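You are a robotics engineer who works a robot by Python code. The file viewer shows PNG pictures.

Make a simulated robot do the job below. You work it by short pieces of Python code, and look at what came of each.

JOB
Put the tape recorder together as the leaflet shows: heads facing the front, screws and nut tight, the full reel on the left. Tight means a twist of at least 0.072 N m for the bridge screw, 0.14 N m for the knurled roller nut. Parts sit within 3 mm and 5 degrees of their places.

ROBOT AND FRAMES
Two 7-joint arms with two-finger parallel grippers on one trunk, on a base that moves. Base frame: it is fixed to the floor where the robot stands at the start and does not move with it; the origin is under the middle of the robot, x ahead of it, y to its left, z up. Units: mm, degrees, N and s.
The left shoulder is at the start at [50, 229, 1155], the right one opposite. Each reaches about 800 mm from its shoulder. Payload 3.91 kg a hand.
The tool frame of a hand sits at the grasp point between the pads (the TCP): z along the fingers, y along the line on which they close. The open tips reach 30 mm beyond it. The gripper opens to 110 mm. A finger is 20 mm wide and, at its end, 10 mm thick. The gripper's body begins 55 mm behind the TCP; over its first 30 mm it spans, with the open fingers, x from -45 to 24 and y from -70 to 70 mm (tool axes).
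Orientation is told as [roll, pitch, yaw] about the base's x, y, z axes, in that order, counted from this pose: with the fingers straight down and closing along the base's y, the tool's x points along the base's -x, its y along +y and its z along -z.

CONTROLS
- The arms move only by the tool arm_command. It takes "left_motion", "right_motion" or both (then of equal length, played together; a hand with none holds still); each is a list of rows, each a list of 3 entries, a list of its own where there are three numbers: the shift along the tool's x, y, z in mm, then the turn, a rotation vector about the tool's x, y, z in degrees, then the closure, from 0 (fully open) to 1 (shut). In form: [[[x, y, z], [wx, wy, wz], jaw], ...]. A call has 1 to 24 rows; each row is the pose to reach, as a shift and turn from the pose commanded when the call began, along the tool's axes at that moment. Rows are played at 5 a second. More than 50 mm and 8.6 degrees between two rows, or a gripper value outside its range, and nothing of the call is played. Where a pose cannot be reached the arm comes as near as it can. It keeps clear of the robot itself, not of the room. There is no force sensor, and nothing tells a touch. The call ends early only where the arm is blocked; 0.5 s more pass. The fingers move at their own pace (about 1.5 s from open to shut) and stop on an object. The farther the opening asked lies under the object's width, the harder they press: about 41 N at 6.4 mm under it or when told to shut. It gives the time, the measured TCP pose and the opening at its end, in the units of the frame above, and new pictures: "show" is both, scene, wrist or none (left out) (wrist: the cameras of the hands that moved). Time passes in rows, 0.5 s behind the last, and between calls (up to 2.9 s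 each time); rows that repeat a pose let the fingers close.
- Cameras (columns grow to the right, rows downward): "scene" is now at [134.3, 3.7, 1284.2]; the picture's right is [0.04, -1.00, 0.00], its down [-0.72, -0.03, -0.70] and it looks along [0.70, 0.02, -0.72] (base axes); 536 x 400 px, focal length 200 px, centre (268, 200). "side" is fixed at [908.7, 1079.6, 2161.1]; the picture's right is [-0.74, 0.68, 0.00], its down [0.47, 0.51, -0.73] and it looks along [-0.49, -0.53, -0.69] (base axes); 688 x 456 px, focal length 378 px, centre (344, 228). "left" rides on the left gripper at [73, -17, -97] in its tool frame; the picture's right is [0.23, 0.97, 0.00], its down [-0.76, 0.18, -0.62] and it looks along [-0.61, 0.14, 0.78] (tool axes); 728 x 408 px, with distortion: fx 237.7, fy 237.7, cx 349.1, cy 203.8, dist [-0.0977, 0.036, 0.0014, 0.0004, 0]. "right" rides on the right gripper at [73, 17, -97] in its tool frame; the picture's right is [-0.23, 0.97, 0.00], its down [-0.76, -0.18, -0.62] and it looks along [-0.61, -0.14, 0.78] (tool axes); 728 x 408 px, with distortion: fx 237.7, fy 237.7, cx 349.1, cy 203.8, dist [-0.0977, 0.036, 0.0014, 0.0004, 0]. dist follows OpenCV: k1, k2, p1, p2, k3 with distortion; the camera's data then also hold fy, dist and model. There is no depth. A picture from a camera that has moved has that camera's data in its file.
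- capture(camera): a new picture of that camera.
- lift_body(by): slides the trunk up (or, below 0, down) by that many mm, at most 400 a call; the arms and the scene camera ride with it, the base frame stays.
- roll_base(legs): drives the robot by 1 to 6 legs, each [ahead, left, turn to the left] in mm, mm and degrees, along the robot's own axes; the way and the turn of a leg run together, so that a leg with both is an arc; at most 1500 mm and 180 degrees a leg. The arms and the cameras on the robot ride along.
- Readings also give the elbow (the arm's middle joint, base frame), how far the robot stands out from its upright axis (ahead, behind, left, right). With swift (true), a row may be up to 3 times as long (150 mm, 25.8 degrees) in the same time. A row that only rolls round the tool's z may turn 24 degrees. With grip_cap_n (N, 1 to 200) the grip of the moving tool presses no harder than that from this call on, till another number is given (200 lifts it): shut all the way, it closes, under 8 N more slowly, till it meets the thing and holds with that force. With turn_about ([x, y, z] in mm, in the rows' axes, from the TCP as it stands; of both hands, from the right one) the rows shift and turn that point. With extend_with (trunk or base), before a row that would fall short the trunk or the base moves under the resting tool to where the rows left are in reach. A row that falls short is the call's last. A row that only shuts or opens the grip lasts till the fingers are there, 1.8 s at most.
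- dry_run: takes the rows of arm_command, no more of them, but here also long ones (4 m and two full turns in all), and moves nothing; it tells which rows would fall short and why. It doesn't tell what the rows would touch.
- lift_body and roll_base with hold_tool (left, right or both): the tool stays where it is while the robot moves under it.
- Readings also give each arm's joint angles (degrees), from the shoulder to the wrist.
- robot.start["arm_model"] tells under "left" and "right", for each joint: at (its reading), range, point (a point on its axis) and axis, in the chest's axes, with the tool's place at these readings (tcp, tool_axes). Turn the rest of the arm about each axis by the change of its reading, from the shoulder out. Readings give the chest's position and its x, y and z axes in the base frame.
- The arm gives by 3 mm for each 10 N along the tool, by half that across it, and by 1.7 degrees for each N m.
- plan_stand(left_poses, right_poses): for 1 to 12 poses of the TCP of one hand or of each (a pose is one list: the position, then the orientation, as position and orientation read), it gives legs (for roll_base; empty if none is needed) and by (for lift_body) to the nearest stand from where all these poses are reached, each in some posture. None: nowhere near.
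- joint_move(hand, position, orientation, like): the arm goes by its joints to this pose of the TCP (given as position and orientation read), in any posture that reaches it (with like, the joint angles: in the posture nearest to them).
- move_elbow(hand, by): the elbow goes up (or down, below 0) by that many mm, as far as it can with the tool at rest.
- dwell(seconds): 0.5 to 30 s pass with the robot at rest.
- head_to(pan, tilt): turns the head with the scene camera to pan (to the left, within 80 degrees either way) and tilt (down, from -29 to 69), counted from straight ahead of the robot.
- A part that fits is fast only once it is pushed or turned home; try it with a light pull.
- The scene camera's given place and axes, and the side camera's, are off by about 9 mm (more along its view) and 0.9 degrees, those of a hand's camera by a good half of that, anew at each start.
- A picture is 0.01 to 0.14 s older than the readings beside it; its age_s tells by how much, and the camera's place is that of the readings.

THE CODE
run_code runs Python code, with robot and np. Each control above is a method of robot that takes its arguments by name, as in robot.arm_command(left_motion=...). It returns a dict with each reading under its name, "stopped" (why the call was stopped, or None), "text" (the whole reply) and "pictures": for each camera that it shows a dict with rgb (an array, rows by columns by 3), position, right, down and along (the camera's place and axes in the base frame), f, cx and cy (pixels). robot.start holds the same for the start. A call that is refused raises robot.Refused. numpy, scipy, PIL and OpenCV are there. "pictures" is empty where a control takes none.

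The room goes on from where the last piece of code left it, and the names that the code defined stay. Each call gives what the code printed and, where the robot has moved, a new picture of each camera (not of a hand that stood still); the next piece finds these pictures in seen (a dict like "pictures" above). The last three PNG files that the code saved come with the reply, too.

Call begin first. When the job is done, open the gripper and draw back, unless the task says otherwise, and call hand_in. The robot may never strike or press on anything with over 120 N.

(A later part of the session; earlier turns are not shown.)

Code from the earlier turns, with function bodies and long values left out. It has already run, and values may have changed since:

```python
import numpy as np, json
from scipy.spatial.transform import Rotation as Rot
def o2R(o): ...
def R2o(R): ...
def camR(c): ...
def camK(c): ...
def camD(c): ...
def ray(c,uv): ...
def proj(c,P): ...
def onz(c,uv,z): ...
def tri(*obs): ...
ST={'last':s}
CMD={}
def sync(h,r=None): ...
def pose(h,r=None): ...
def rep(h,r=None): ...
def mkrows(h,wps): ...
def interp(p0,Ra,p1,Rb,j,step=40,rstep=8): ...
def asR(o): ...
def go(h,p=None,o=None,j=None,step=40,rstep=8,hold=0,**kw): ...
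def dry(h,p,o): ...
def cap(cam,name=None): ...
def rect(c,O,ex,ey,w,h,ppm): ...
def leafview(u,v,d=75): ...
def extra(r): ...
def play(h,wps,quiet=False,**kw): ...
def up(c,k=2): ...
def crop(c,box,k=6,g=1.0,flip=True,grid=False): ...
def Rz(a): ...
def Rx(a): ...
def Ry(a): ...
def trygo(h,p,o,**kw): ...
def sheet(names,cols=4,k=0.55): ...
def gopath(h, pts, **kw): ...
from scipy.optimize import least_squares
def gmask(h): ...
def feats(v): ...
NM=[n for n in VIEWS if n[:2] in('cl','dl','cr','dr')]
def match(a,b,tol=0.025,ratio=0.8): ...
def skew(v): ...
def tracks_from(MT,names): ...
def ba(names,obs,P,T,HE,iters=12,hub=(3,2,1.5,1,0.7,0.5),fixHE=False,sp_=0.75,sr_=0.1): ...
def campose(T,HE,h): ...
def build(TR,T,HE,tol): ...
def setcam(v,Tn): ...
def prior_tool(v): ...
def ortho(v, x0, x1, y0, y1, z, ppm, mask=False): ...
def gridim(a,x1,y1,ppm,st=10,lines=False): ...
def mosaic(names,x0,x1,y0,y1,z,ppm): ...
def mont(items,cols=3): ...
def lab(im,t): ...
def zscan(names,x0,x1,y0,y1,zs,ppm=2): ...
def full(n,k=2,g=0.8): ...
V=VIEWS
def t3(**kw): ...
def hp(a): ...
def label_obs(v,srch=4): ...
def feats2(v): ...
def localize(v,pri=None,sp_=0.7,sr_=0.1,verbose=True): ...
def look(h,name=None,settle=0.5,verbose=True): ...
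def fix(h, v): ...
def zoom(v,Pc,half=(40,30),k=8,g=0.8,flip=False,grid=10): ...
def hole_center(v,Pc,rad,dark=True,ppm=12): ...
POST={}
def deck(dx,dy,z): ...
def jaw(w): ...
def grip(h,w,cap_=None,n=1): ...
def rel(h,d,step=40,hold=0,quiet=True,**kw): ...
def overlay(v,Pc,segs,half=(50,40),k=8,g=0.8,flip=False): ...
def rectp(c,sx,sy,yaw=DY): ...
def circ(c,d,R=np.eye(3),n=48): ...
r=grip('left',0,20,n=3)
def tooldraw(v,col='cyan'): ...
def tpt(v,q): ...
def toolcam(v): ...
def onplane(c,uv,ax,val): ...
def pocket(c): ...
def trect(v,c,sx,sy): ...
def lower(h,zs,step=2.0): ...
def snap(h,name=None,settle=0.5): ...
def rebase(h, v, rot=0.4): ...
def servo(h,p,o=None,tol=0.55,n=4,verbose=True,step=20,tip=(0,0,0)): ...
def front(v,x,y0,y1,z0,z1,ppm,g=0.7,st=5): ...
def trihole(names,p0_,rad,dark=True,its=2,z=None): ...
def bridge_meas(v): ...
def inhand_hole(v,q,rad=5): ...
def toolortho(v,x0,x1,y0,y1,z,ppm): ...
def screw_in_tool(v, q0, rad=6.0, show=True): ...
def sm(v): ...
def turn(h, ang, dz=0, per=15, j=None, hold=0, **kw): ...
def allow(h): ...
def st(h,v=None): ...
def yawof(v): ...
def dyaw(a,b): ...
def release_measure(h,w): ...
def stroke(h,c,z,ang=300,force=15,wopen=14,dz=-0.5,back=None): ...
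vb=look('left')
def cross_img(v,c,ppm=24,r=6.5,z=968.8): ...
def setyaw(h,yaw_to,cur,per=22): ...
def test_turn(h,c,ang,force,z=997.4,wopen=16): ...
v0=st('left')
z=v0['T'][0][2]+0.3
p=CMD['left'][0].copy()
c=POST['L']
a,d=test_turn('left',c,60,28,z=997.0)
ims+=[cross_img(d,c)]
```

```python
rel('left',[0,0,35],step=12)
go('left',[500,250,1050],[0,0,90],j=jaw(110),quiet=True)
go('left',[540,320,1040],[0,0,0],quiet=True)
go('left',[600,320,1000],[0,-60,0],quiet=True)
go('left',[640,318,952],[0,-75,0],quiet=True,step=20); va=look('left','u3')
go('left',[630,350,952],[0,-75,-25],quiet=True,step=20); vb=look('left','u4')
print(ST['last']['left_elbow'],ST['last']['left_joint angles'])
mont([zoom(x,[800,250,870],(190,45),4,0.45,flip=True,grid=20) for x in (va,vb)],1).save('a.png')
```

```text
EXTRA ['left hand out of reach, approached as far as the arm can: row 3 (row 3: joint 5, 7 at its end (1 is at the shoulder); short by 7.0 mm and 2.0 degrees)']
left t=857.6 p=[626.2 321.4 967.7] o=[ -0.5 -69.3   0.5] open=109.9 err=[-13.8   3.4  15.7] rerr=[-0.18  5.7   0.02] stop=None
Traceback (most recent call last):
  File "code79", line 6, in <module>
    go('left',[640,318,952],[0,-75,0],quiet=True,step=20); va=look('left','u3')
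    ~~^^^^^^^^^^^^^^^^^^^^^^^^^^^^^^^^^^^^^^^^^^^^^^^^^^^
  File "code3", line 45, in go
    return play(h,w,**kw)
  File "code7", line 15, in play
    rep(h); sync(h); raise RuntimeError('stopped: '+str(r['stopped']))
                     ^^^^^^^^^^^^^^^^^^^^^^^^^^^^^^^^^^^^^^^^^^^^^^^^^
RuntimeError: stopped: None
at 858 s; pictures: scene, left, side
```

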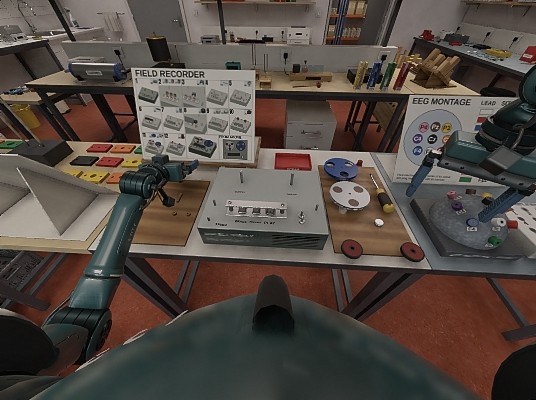

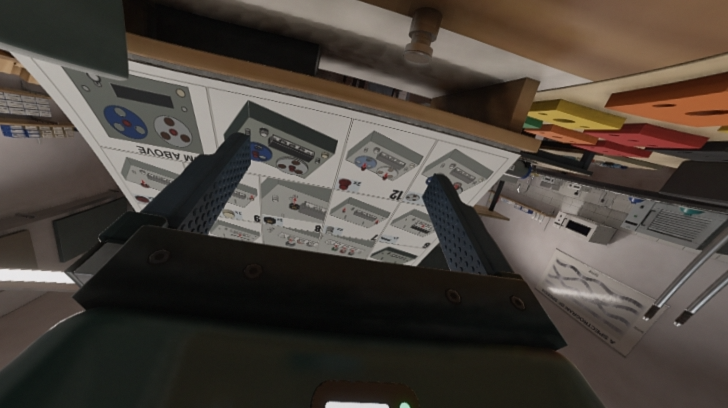

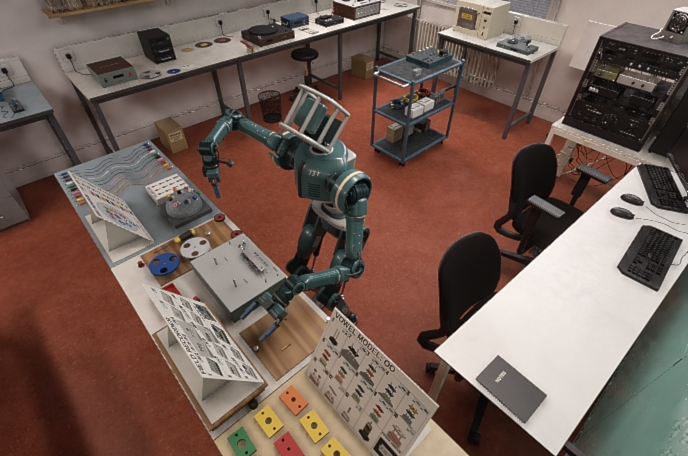

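```python
print(ST['last']['left_elbow'],ST['last']['left_joint angles'])
va=look('left','u3'); print(va['position'])
crop(va,(110,0,560,160),3,0.4,flip=True,grid=20).save('a.png')
crop(va,(250,20,370,100),12,0.35,flip=True,grid=10).save('b.png')
```

```text
[169.8, 344.1, 930.5] [20.1, 22.0, -3.7, 96.1, -163.8, 45.4, -172.0]
u3: 355 feats (184 ok), 0 labels []; tcp [625.36 320.14 967.02] o [ -0.68 -69.25   0.54] d=[ 0.28 -0.55 -0.27 -0.    0.06  0.01] sd=[0.18 0.09 0.16] vs cmd [-0.84 -1.26 -0.68]
[510.31 306.03 933.25]
at 858 s; pictures: scene, side, a.png, b.png
```

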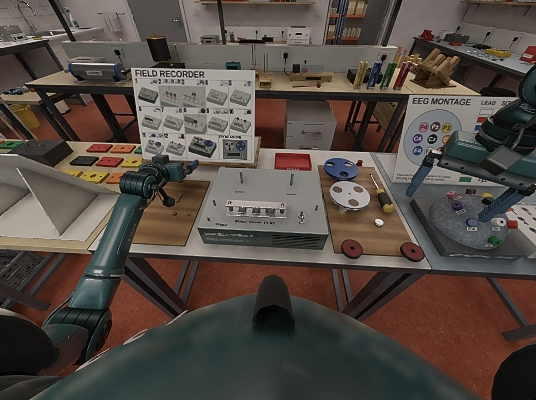

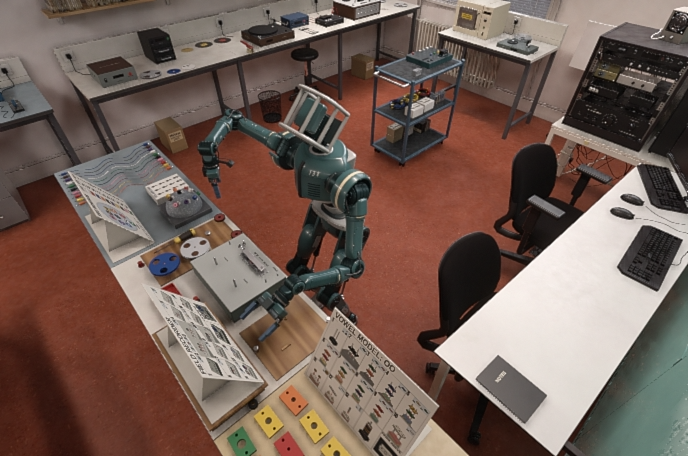

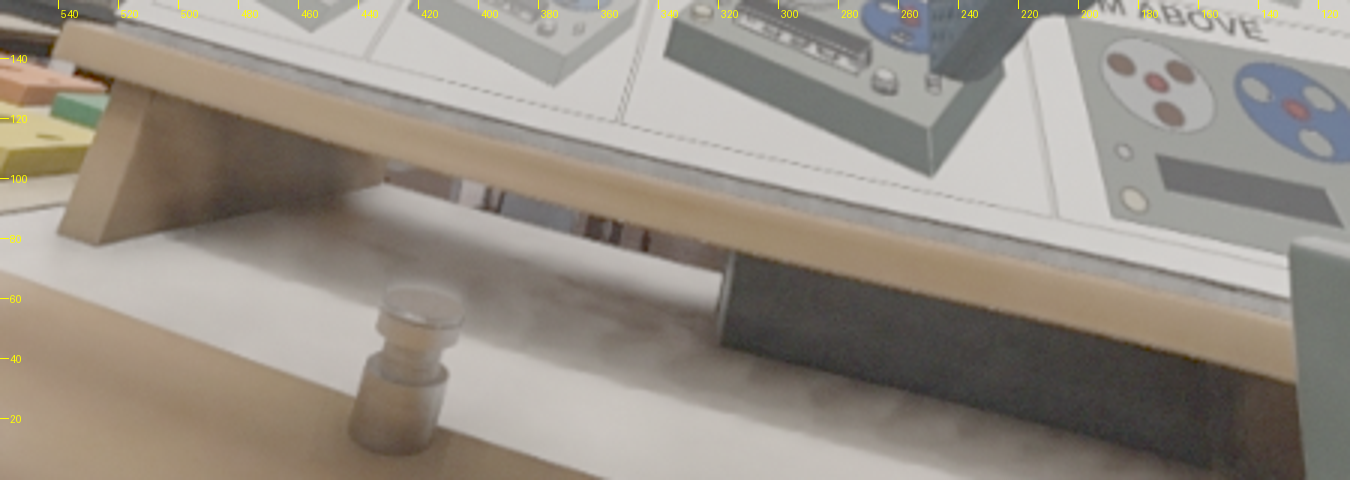

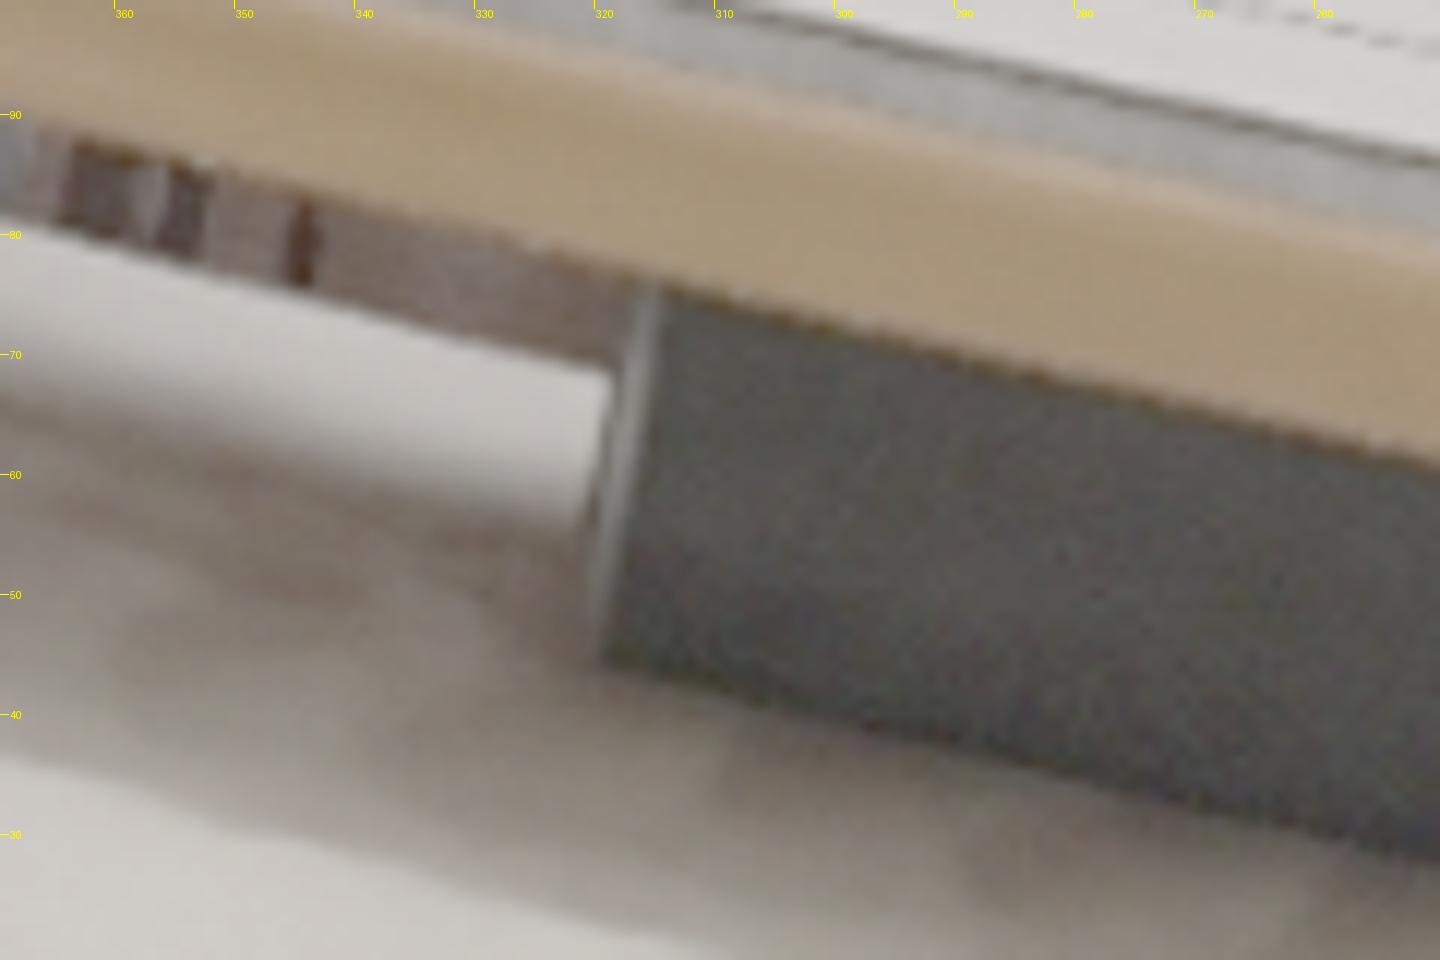

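```python
for zt_ in (851,853):
    print(zt_,'cover FL',onz(va,(319,44.5),zt_),'BL',onz(va,(321.3,53),zt_),'FR',onz(va,(155,3.5),zt_),'leg',onz(va,(526,78),zt_),onz(va,(540,81),zt_),'back edge',onz(va,(340,75),zt_))
lg=onz(va,(526,78),852.5)
print('leg top',onplane(va,(509.5,130.5),0,lg[0]),'shelf corner',onplane(va,(543,139),0,lg[0]-6),onplane(va,(537,150.5),0,lg[0]-6))
print('edge under/top',onplane(va,(340,83.3),0,712),onplane(va,(337,96),0,712))
print('guide',onz(va,(428,16),857.3),onplane(va,(418.5,57.5),0,667))
for n,uv in (('cl13',(392,171.5)),('cl1',(480,150)),('dl12',(30,150))): print(n,onz(V[n],uv,852.5))
mont([lab(gridim(ortho(V[n],680,800,40,520,z,3.2),800,520,3.2,10),n+' z%d'%z) for n,z in (('cl15',905),('cl4',905),('cl16',905),('cl12',905))],1).save('a.png')
print('top',zscan([n for n in NM if n[:2]=='cl'],700,722,200,300,np.arange(895,920,.5),3))
go('left',[580,320,1020],[0,-55,10],quiet=True,step=20)
r=robot.move_elbow(hand='left',by=200); ST['last']=r; print(extra(r),r['left_elbow'],r['left_joint angles'])
```

```text
851 cover FL [806.12 279.79 851.  ] BL [837.55 281.57 851.  ] FR [811.2  107.23 851.  ] leg [726.24 473.51 851.  ] [722.75 485.52 851.  ] back edge [939.81 310.32 851.  ]
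853 cover FL [798.93 280.43 853.  ] BL [829.59 282.16 853.  ] FR [803.88 112.06 853.  ] leg [720.99 469.44 853.  ] [717.58 481.16 853.  ] back edge [929.37 310.22 853.  ]
leg top [722.3  473.57 898.94] shelf corner [716.3  506.95 898.58] [716.3  505.72 910.02]
edge under/top [712.   309.32 900.56] [712.   308.98 910.33]
guide [669.79 352.14 857.3 ] [667.   352.17 881.76]
cl13 [724.24 471.17 852.5 ]
cl1 [724.83 471.42 852.5 ]
dl12 [797.08 446.45 852.5 ]
top (np.float64(900.5), np.float32(0.8522573), 14)
EXTRA ['left hand out of reach, approached as far as the arm can: row 1 (row 1: joint 5, 7 at its end (1 is at the shoulder); short by 16.0 mm and 4.0 degrees)']
left t=858.5 p=[624.6 319.8 968.4] o=[ -0.6 -69.3   0.6] open=109.9 err=[ 44.6  -0.2 -51.6] rerr=[  1.04 -14.28  -9.88] stop=None
Traceback (most recent call last):
  File "code81", line 11, in <module>
    go('left',[580,320,1020],[0,-55,10],quiet=True,step=20)
    ~~^^^^^^^^^^^^^^^^^^^^^^^^^^^^^^^^^^^^^^^^^^^^^^^^^^^^^
  File "code3", line 45, in go
    return play(h,w,**kw)
  File "code7", line 15, in play
    rep(h); sync(h); raise RuntimeError('stopped: '+str(r['stopped']))
                     ^^^^^^^^^^^^^^^^^^^^^^^^^^^^^^^^^^^^^^^^^^^^^^^^^
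RuntimeError: stopped: None
at 859 s; pictures: scene, side, a.png
```

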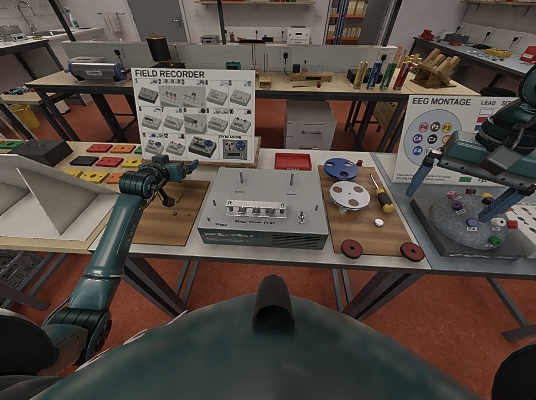

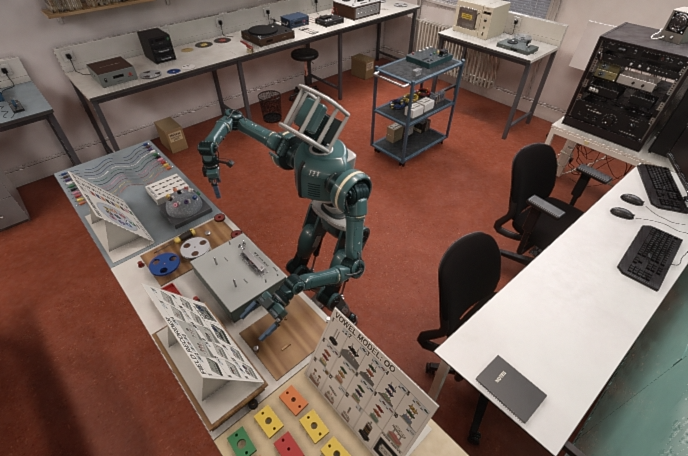

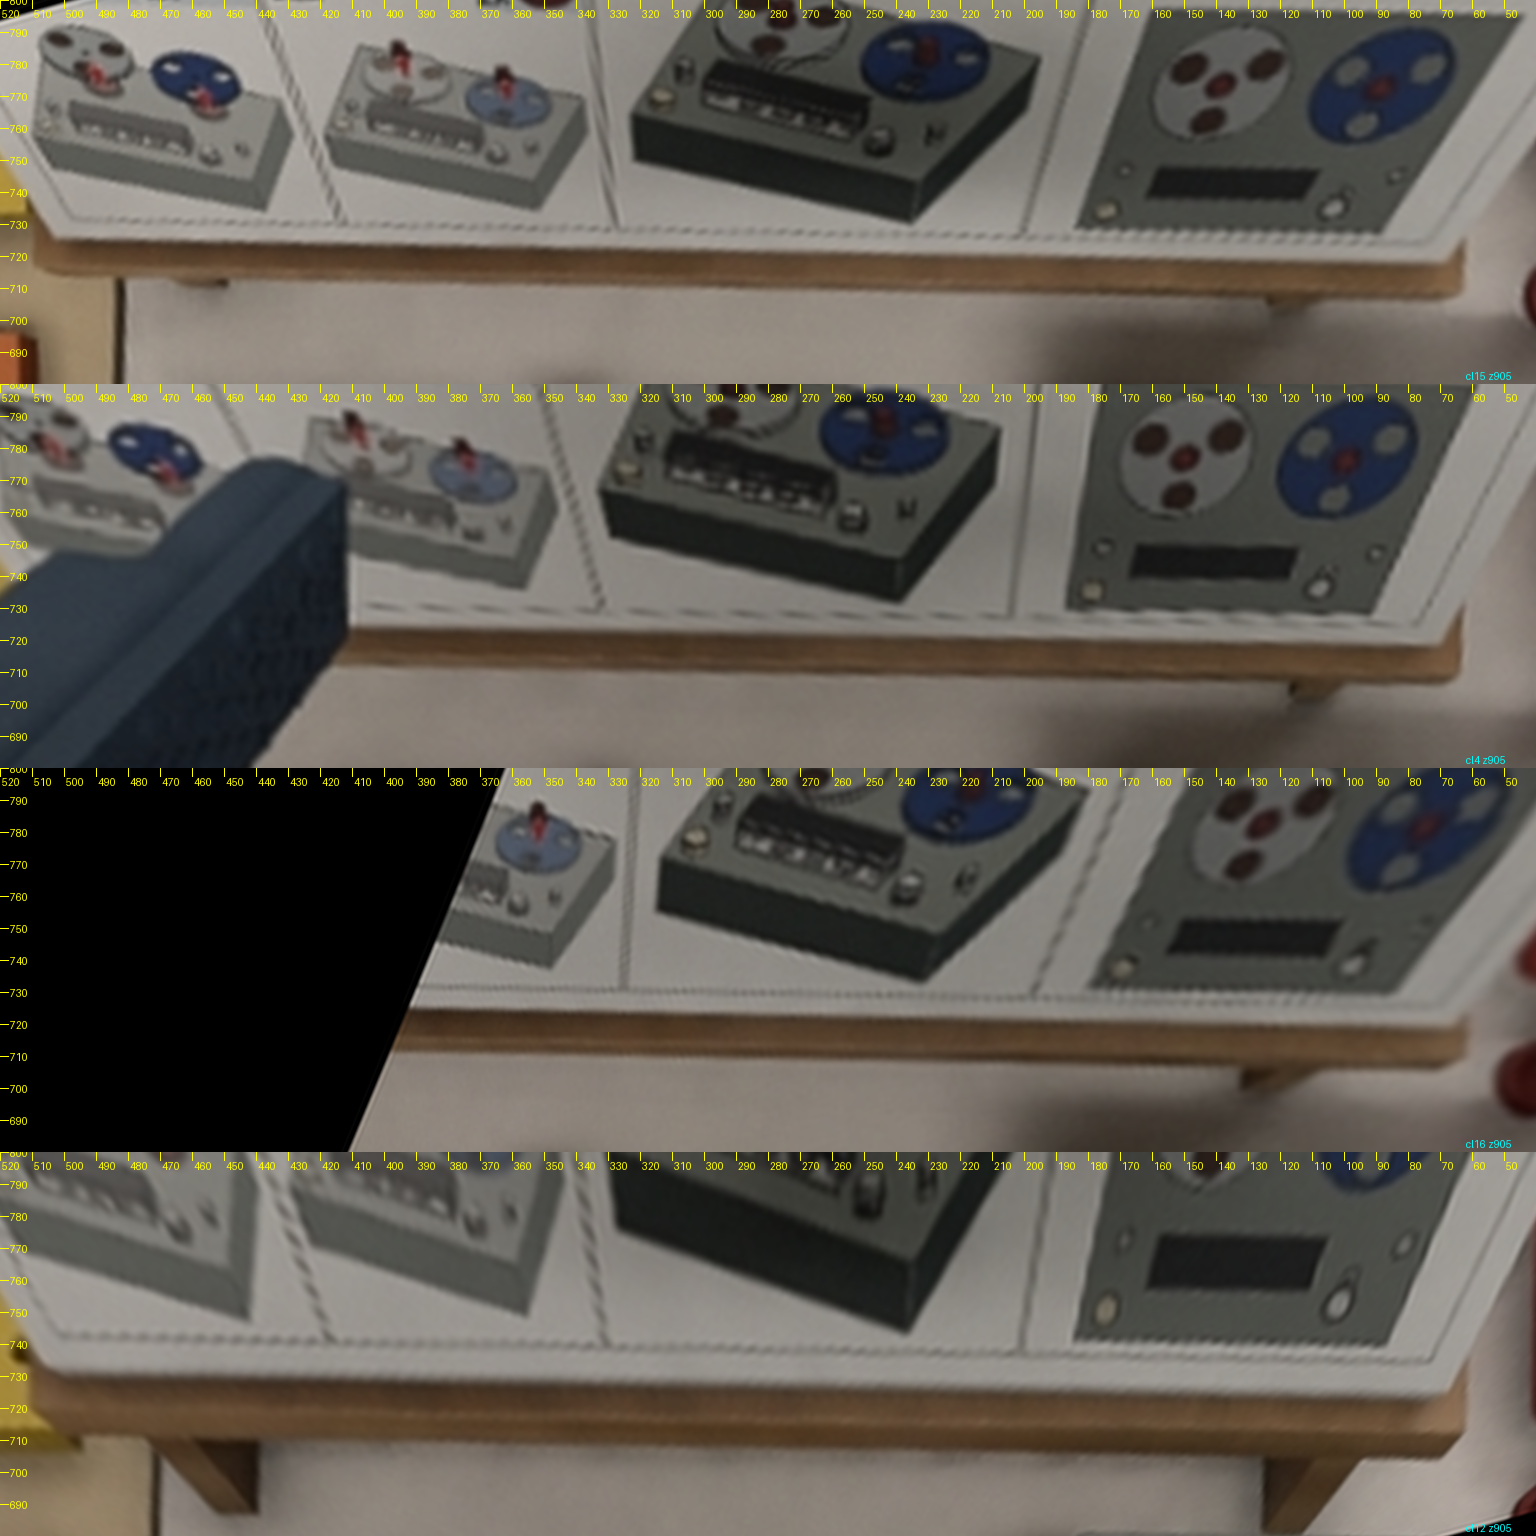

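```python
r=robot.move_elbow(hand='left',by=200); ST['last']=r; print(extra(r),r['left_elbow'],r['left_joint angles']); rep('left')
dry('left',[580,320,1020],[0,-55,10])
```

```text
['left hand out of reach, approached as far as the arm can: row 1'] [165.9, 344.7, 926.6] [20.0, 22.1, -3.7, 96.4, -163.9, 45.5, -171.7]
left t=859.0 p=[624.6 320.1 968.2] o=[ -0.6 -69.3   0.6] open=109.9 err=[ 0.   0.3 -0.2] rerr=[0. 0. 0.] stop=None
left hand would fall short: row 1 (row 1: joint 5, 7 at its end (1 is at the shoulder); short by 63.0 mm and 17.0 degrees; another posture of the arm reaches the last pose; with extend_with the robot looks for a place from which the rows are in reach)
at 859 s; pictures: scene, side
```

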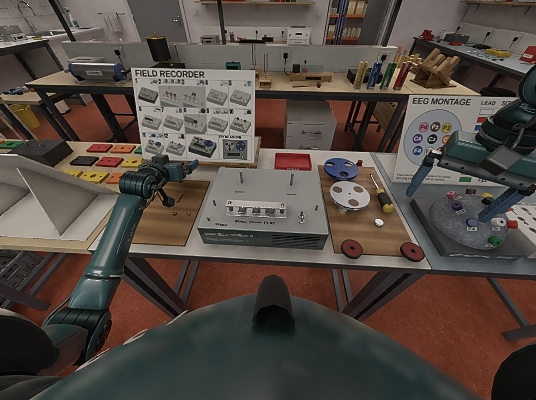

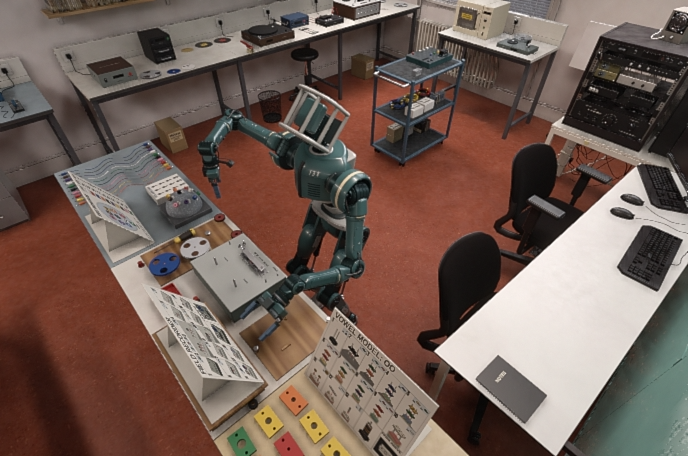

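```python
p,R=CMD['left']
dry('left',p,R@Rz(-40))
go('left',p,R@Rz(-40)); print(ST['last']['left_elbow'],ST['last']['left_joint angles'])
r=robot.move_elbow(hand='left',by=200); ST['last']=r; print(extra(r),r['left_elbow'],r['left_joint angles']); rep('left')
```

```text
every row is in reach
left t=860.5 p=[624.8 319.7 967.9] o=[-59.6 -45.6  67.1] open=109.9 err=[ 0.2 -0.1 -0.5] rerr=[ 0.04  0.04 -0.13] stop=None
[171.0, 314.2, 917.0] [19.9, 15.1, 2.6, 96.4, -163.7, 47.5, -141.2]
['left hand out of reach, approached as far as the arm can: row 1'] [166.6, 330.1, 922.6] [19.9, 19.1, -1.1, 96.4, -163.9, 46.4, -135.7]
left t=861.2 p=[625.3 320.2 967.8] o=[-59.5 -45.6  67. ] open=109.9 err=[ 0.7  0.4 -0.6] rerr=[ 0.07  0.1  -0.16] stop=None
at 861 s; pictures: scene, left, side
```

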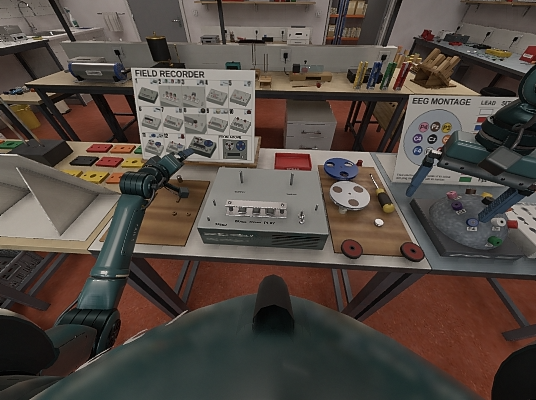

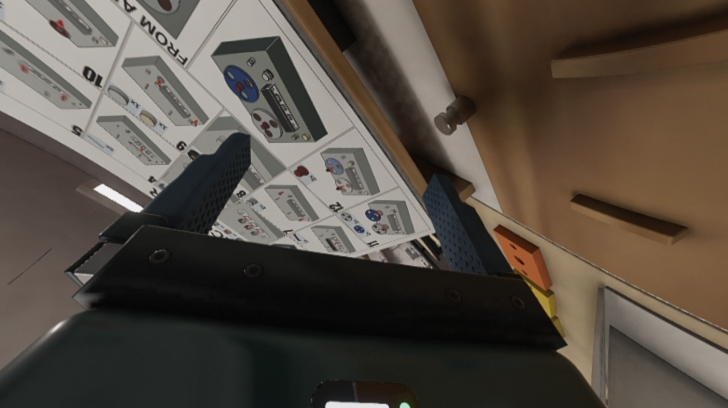

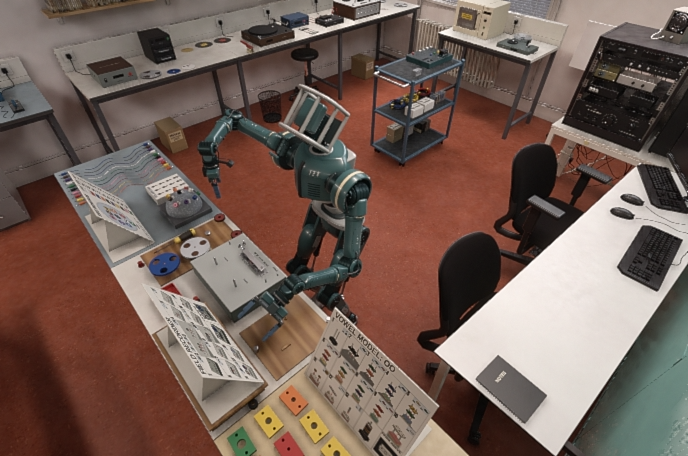

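```python
AM=robot.start['arm_model']
def fk(h,q,chest=None,full=False):
    m=AM[h]; R=np.eye(3); t=np.zeros(3); pts=[]
    for i in range(7):
        a=np.array(m['axis'][i]); a=a/np.linalg.norm(a); p=np.array(m['point'][i]); pts.append(R@p+t)
        Ri=Rot.from_rotvec(a*np.radians(q[i]-m['at'][i])).as_matrix()
        t=t+R@(p-Ri@p); R=R@Ri
    cp,cR=chest or chestpose()
    tp=cp+cR@(R@np.array(m['tcp'])+t); TA=np.array(m['tool_axes']).T; u,_,vt=np.linalg.svd(TA); tR=cR@R@(u@vt)
    return (tp,tR,cp+np.array(pts)@cR.T) if full else (tp,tR)
def chestpose(r=None):
    r=r or ST['last']; return np.array(r['chest position'],float),np.array(r['chest axes'],float).T
def joints(h): return np.array(ST['last'][h+'_joint angles'])
def ik(h,p,R,q0,chest=None,w=0.002,margin=4):
    lo,hi=np.array(AM[h]['range']).T; R=asR(R); q0=np.array(q0,float); chest=chest or chestpose()
    def f(q):
        a,B=fk(h,q,chest); return np.r_[a-p,3*Rot.from_matrix(B@R.T).as_rotvec(degrees=True),w*(q-q0)]
    r=least_squares(f,np.clip(q0,lo+margin+.1,hi-margin-.1),bounds=(lo+margin,hi-margin)); return r.x,np.linalg.norm(r.fun[:6])
p,R,pts=fk('left',joints('left'),full=True); print(p,R2o(R),pts[3])
good_q=[99,40,-95,95,-85,90,-100]
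q,e=ik('left',[480,300,1080],[0,-20,40],good_q); print(q,e)
q0=joints('left')
for k in np.linspace(0,1,9):
    p,R,pts=fk('left',q0+(q-q0)*k,full=True); print(round(k,2),p,R[:,2],'elbow',pts[3],'wrist',pts[5])
p,R=CMD['left']
for tgt_ in ([600,320,1060],[560,320,1100],[600,280,1060],[600,360,1060]): dry('left',tgt_,R)
```

```text
[625.62 320.15 967.31] [-59.61 -45.62  67.11] [169.31 330.46 921.99]
[ 105.25   57.46  -96.38  109.07 -100.19   93.77  -89.83] 5.4362945131287875e-05
0.0 [625.62 320.15 967.31] [ 0.94 -0.   -0.35] elbow [169.31 330.46 921.99] wrist [ 447.91  320.66 1034.53]
0.12 [ 642.73  246.61 1031.1 ] [ 0.92 -0.18 -0.35] elbow [212.6  350.83 955.06] wrist [ 467.88  280.33 1097.36]
0.25 [ 637.65  189.61 1072.58] [ 0.87 -0.3  -0.4 ] elbow [246.32 370.79 995.19] wrist [ 472.76  245.82 1148.44]
0.38 [ 620.74  155.57 1092.29] [ 0.8  -0.34 -0.5 ] elbow [ 269.31  390.38 1039.79] wrist [ 468.96  220.17 1186.58]
0.5 [ 599.3   147.41 1095.85] [ 0.72 -0.31 -0.62] elbow [ 281.08  409.58 1086.12] wrist [ 461.59  205.47 1213.16]
0.62 [ 576.2   163.99 1091.03] [ 0.64 -0.2  -0.74] elbow [ 281.79  428.3  1131.46] wrist [ 453.73  202.69 1231.04]
0.75 [ 550.44  200.34 1084.67] [ 0.55 -0.06 -0.83] elbow [ 272.22  446.42 1173.19] wrist [ 446.4   211.61 1243.25]
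0.88 [ 519.14  248.66 1080.73] [ 0.42  0.09 -0.9 ] elbow [ 253.76  463.72 1208.98] wrist [ 439.01  230.9  1252.09]
1.0 [ 480.  300. 1080.] [ 0.26  0.22 -0.94] elbow [ 228.36  479.95 1236.9 ] wrist [ 430.24  258.23 1258.55]
every row is in reach
every row is in reach
left hand would fall short: row 1, 2 (row 1: joint 5 at its end (1 is at the shoulder); short by 45.0 mm and 0.0 degrees; another posture of the arm reaches the last pose; with extend_with the robot looks for a place from which the rows are in reach)
every row is in reach
at 861 s; pictures: scene, side
```

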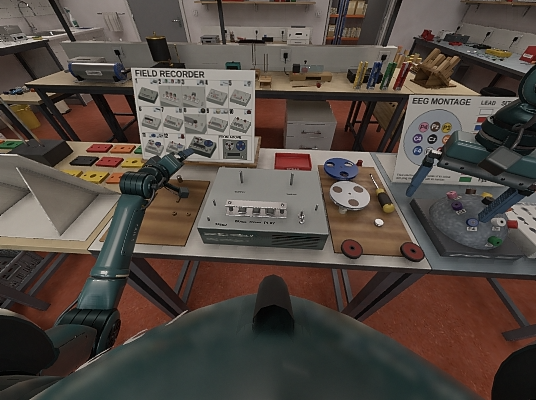

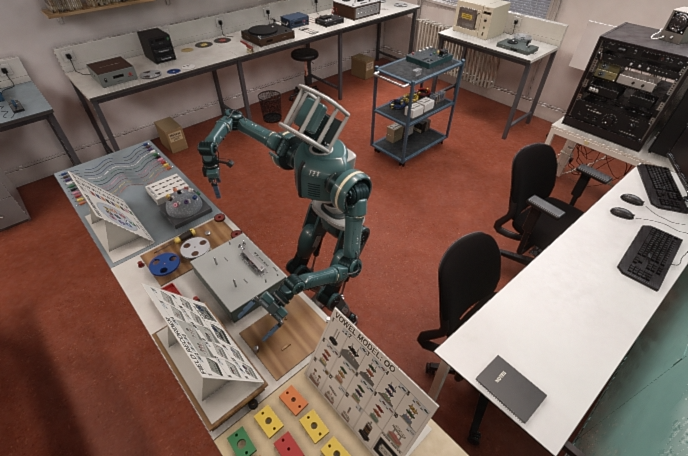

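```python
go('left',[560,320,1100]); print(ST['last']['left_elbow'],joints('left'))
def jmove(h,p,o,like):
    R=asR(o); r=robot.joint_move(hand=h,position=[float(x) for x in p],orientation=[float(x) for x in R2o(R)],like=[float(x) for x in like]); ST['last']=r
    CMD[h]=[np.array(p,float),R]; print(extra(r)); rep(h); print(joints(h),r[h+'_elbow'])
    if r['stopped']: sync(h); raise RuntimeError(r['stopped'])
jmove('left',[480,300,1080],[0,-20,40],q)
```

```text
left t=862.6 p=[ 561.4  321.1 1099.6] o=[-59.5 -45.6  67. ] open=109.9 err=[ 1.4  1.1 -0.4] rerr=[ 0.07  0.1  -0.16] stop=None
[185.6, 363.2, 944.7] [  24.7   25.1    3.   118.4 -159.1   72.8 -130.2]
[]
left t=865.9 p=[ 479.7  300.6 1079. ] o=[  0. -20.  40.] open=109.9 err=[-0.3  0.6 -1. ] rerr=[0. 0. 0.] stop=None
[  82.1   55.4  -67.1  108.7 -109.9  106.9  -93.6] [239.5, 473.7, 1170.7]
at 866 s; pictures: scene, left, side
```

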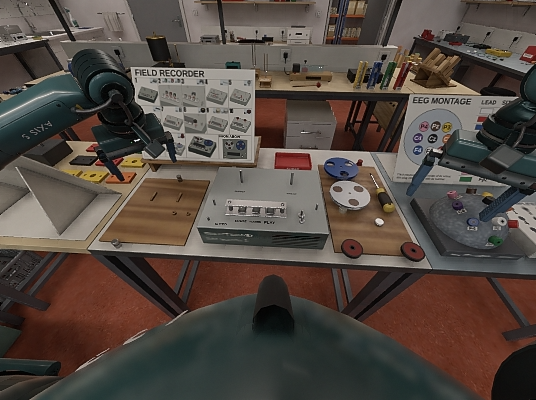

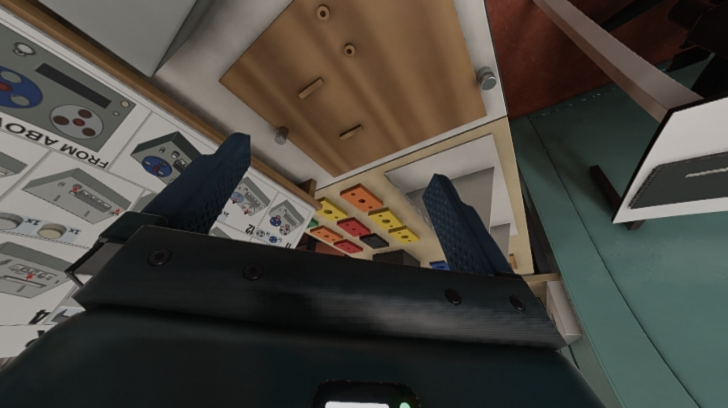

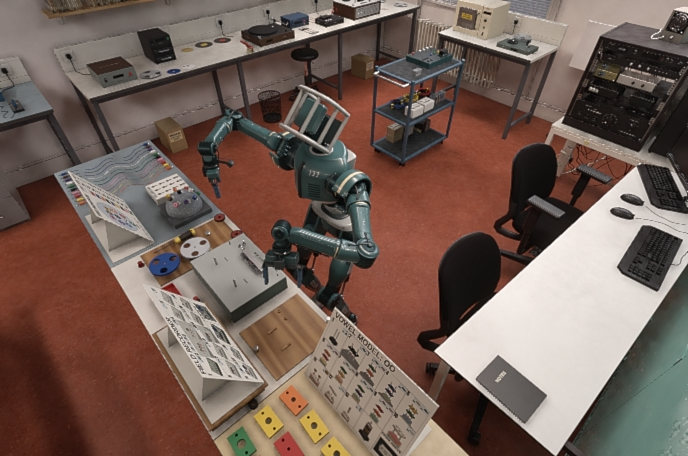

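```python
go('left',[400,300,1100],[0,0,60],quiet=True)
sync('right')
go('right',[520,-330,1060],[0,0,0],j=jaw(110),quiet=True); look('right','sd0')
go('right',[620,-350,1000],[0,0,0],quiet=True); look('right','sd1')
go('right',[620,-330,1000],[0,0,-90],quiet=True); look('right','sd2')
go('right',[560,-350,1000],[0,0,-179],quiet=True); look('right','sd3')
print(joints('right'))
RN=['sd0','sd1','sd2','sd3','dr7','dr8','dr9','dr11']
mont([lab(gridim(ortho(V[n],520,770,-420,-350,870,4.4),770,-350,4.4,10),n) for n in ('sd0','sd1','sd2','sd3','dr11')],5).save('a.png')
```

```text
sd0: 11 feats (6 ok), 1 labels [0.]; tcp [ 517.79 -330.76 1059.23] o [-0.01  0.33  0.12] d=[-0.42 -0.31 -0.18 -0.01  0.03  0.03] sd=[0.37 0.45 0.4 ] vs cmd [-2.21 -0.76 -0.77]
sd1: 13 feats (9 ok), 0 labels []; tcp [ 619.23 -351.07  997.99] o [0.05 0.27 0.06] d=[-0.   -0.6   0.18 -0.04 -0.01 -0.04] sd=[0.29 0.36 0.39] vs cmd [-0.77 -1.07 -2.01]
sd2: 8 feats (6 ok), 0 labels []; tcp [ 618.07 -330.16 1002.49] o [ -0.12  -0.09 -89.83] d=[ 0.14  0.01  0.23 -0.01 -0.04  0.01] sd=[0.41 0.44 0.49] vs cmd [-1.93 -0.16  2.49]
sd3: 6 feats (3 ok), 0 labels []; tcp [ 557.66 -350.41 1000.66] o [   0.11    0.01 -178.8 ] d=[ 0.31 -0.37 -0.01 -0.   -0.   -0.03] sd=[0.39 0.42 0.55] vs cmd [-2.34 -0.41  0.66]
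[ 109.5   43.7 -124.5   70.3  -69.4   76.    18.6]
at 877 s; pictures: scene, right, left, side, a.png
```

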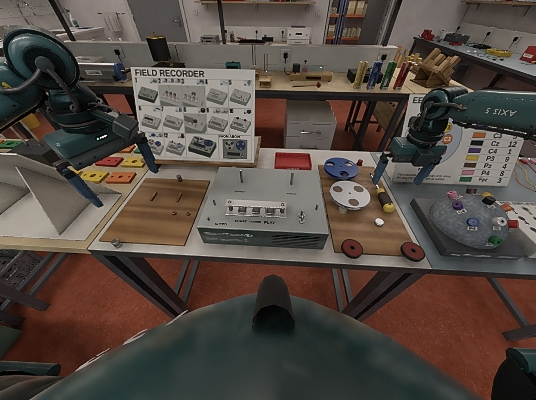

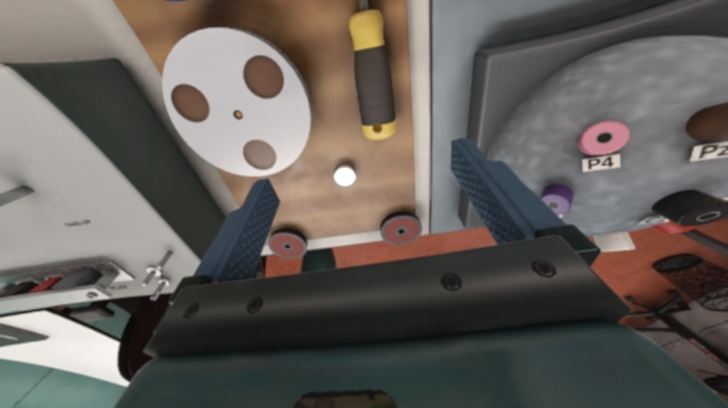

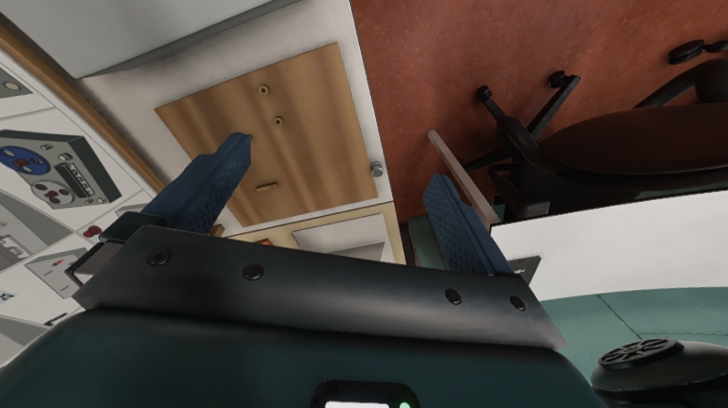

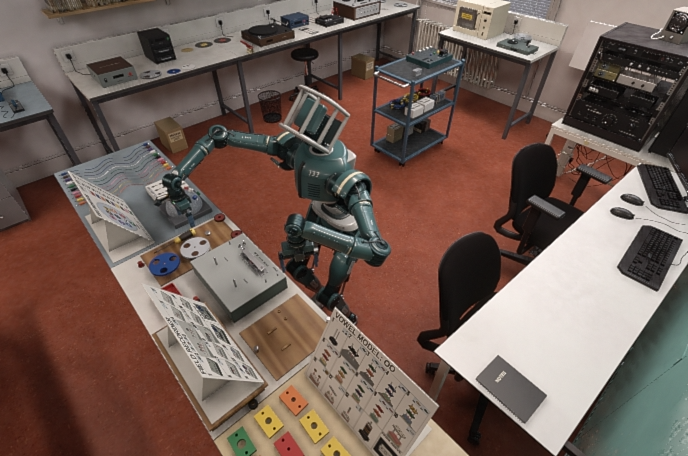

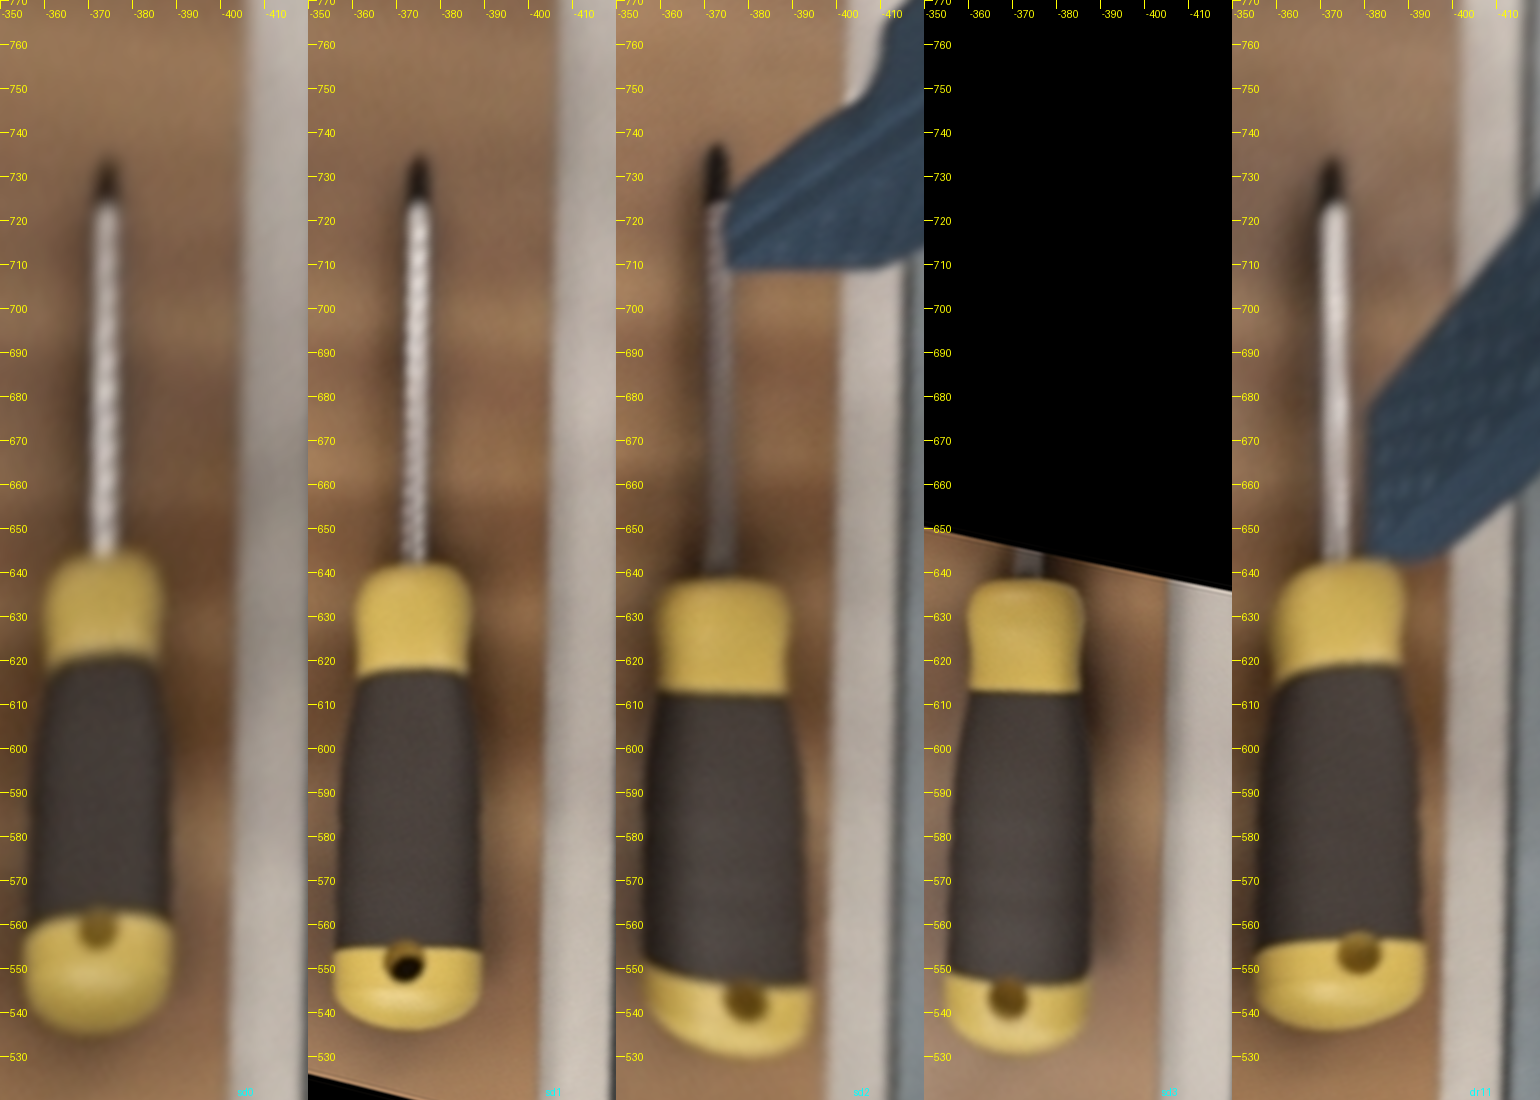

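```python
go('right',[420,-300,1080],[0,0,-120],quiet=True)
go('left',[330,330,1000],[0,0,90],quiet=True); a=look('left','leg1',verbose=False)
go('left',[300,300,1000],[0,0,20],quiet=True); b=look('left','leg2',verbose=False)
go('right',[330,-300,1000],[0,0,-90],quiet=True); c=look('right','leg3',verbose=False)
mont([full('leg1'),full('leg2'),full('leg3')],1).save('a.png')
```

```text
at 885 s; pictures: scene, right, left, side, a.png
```

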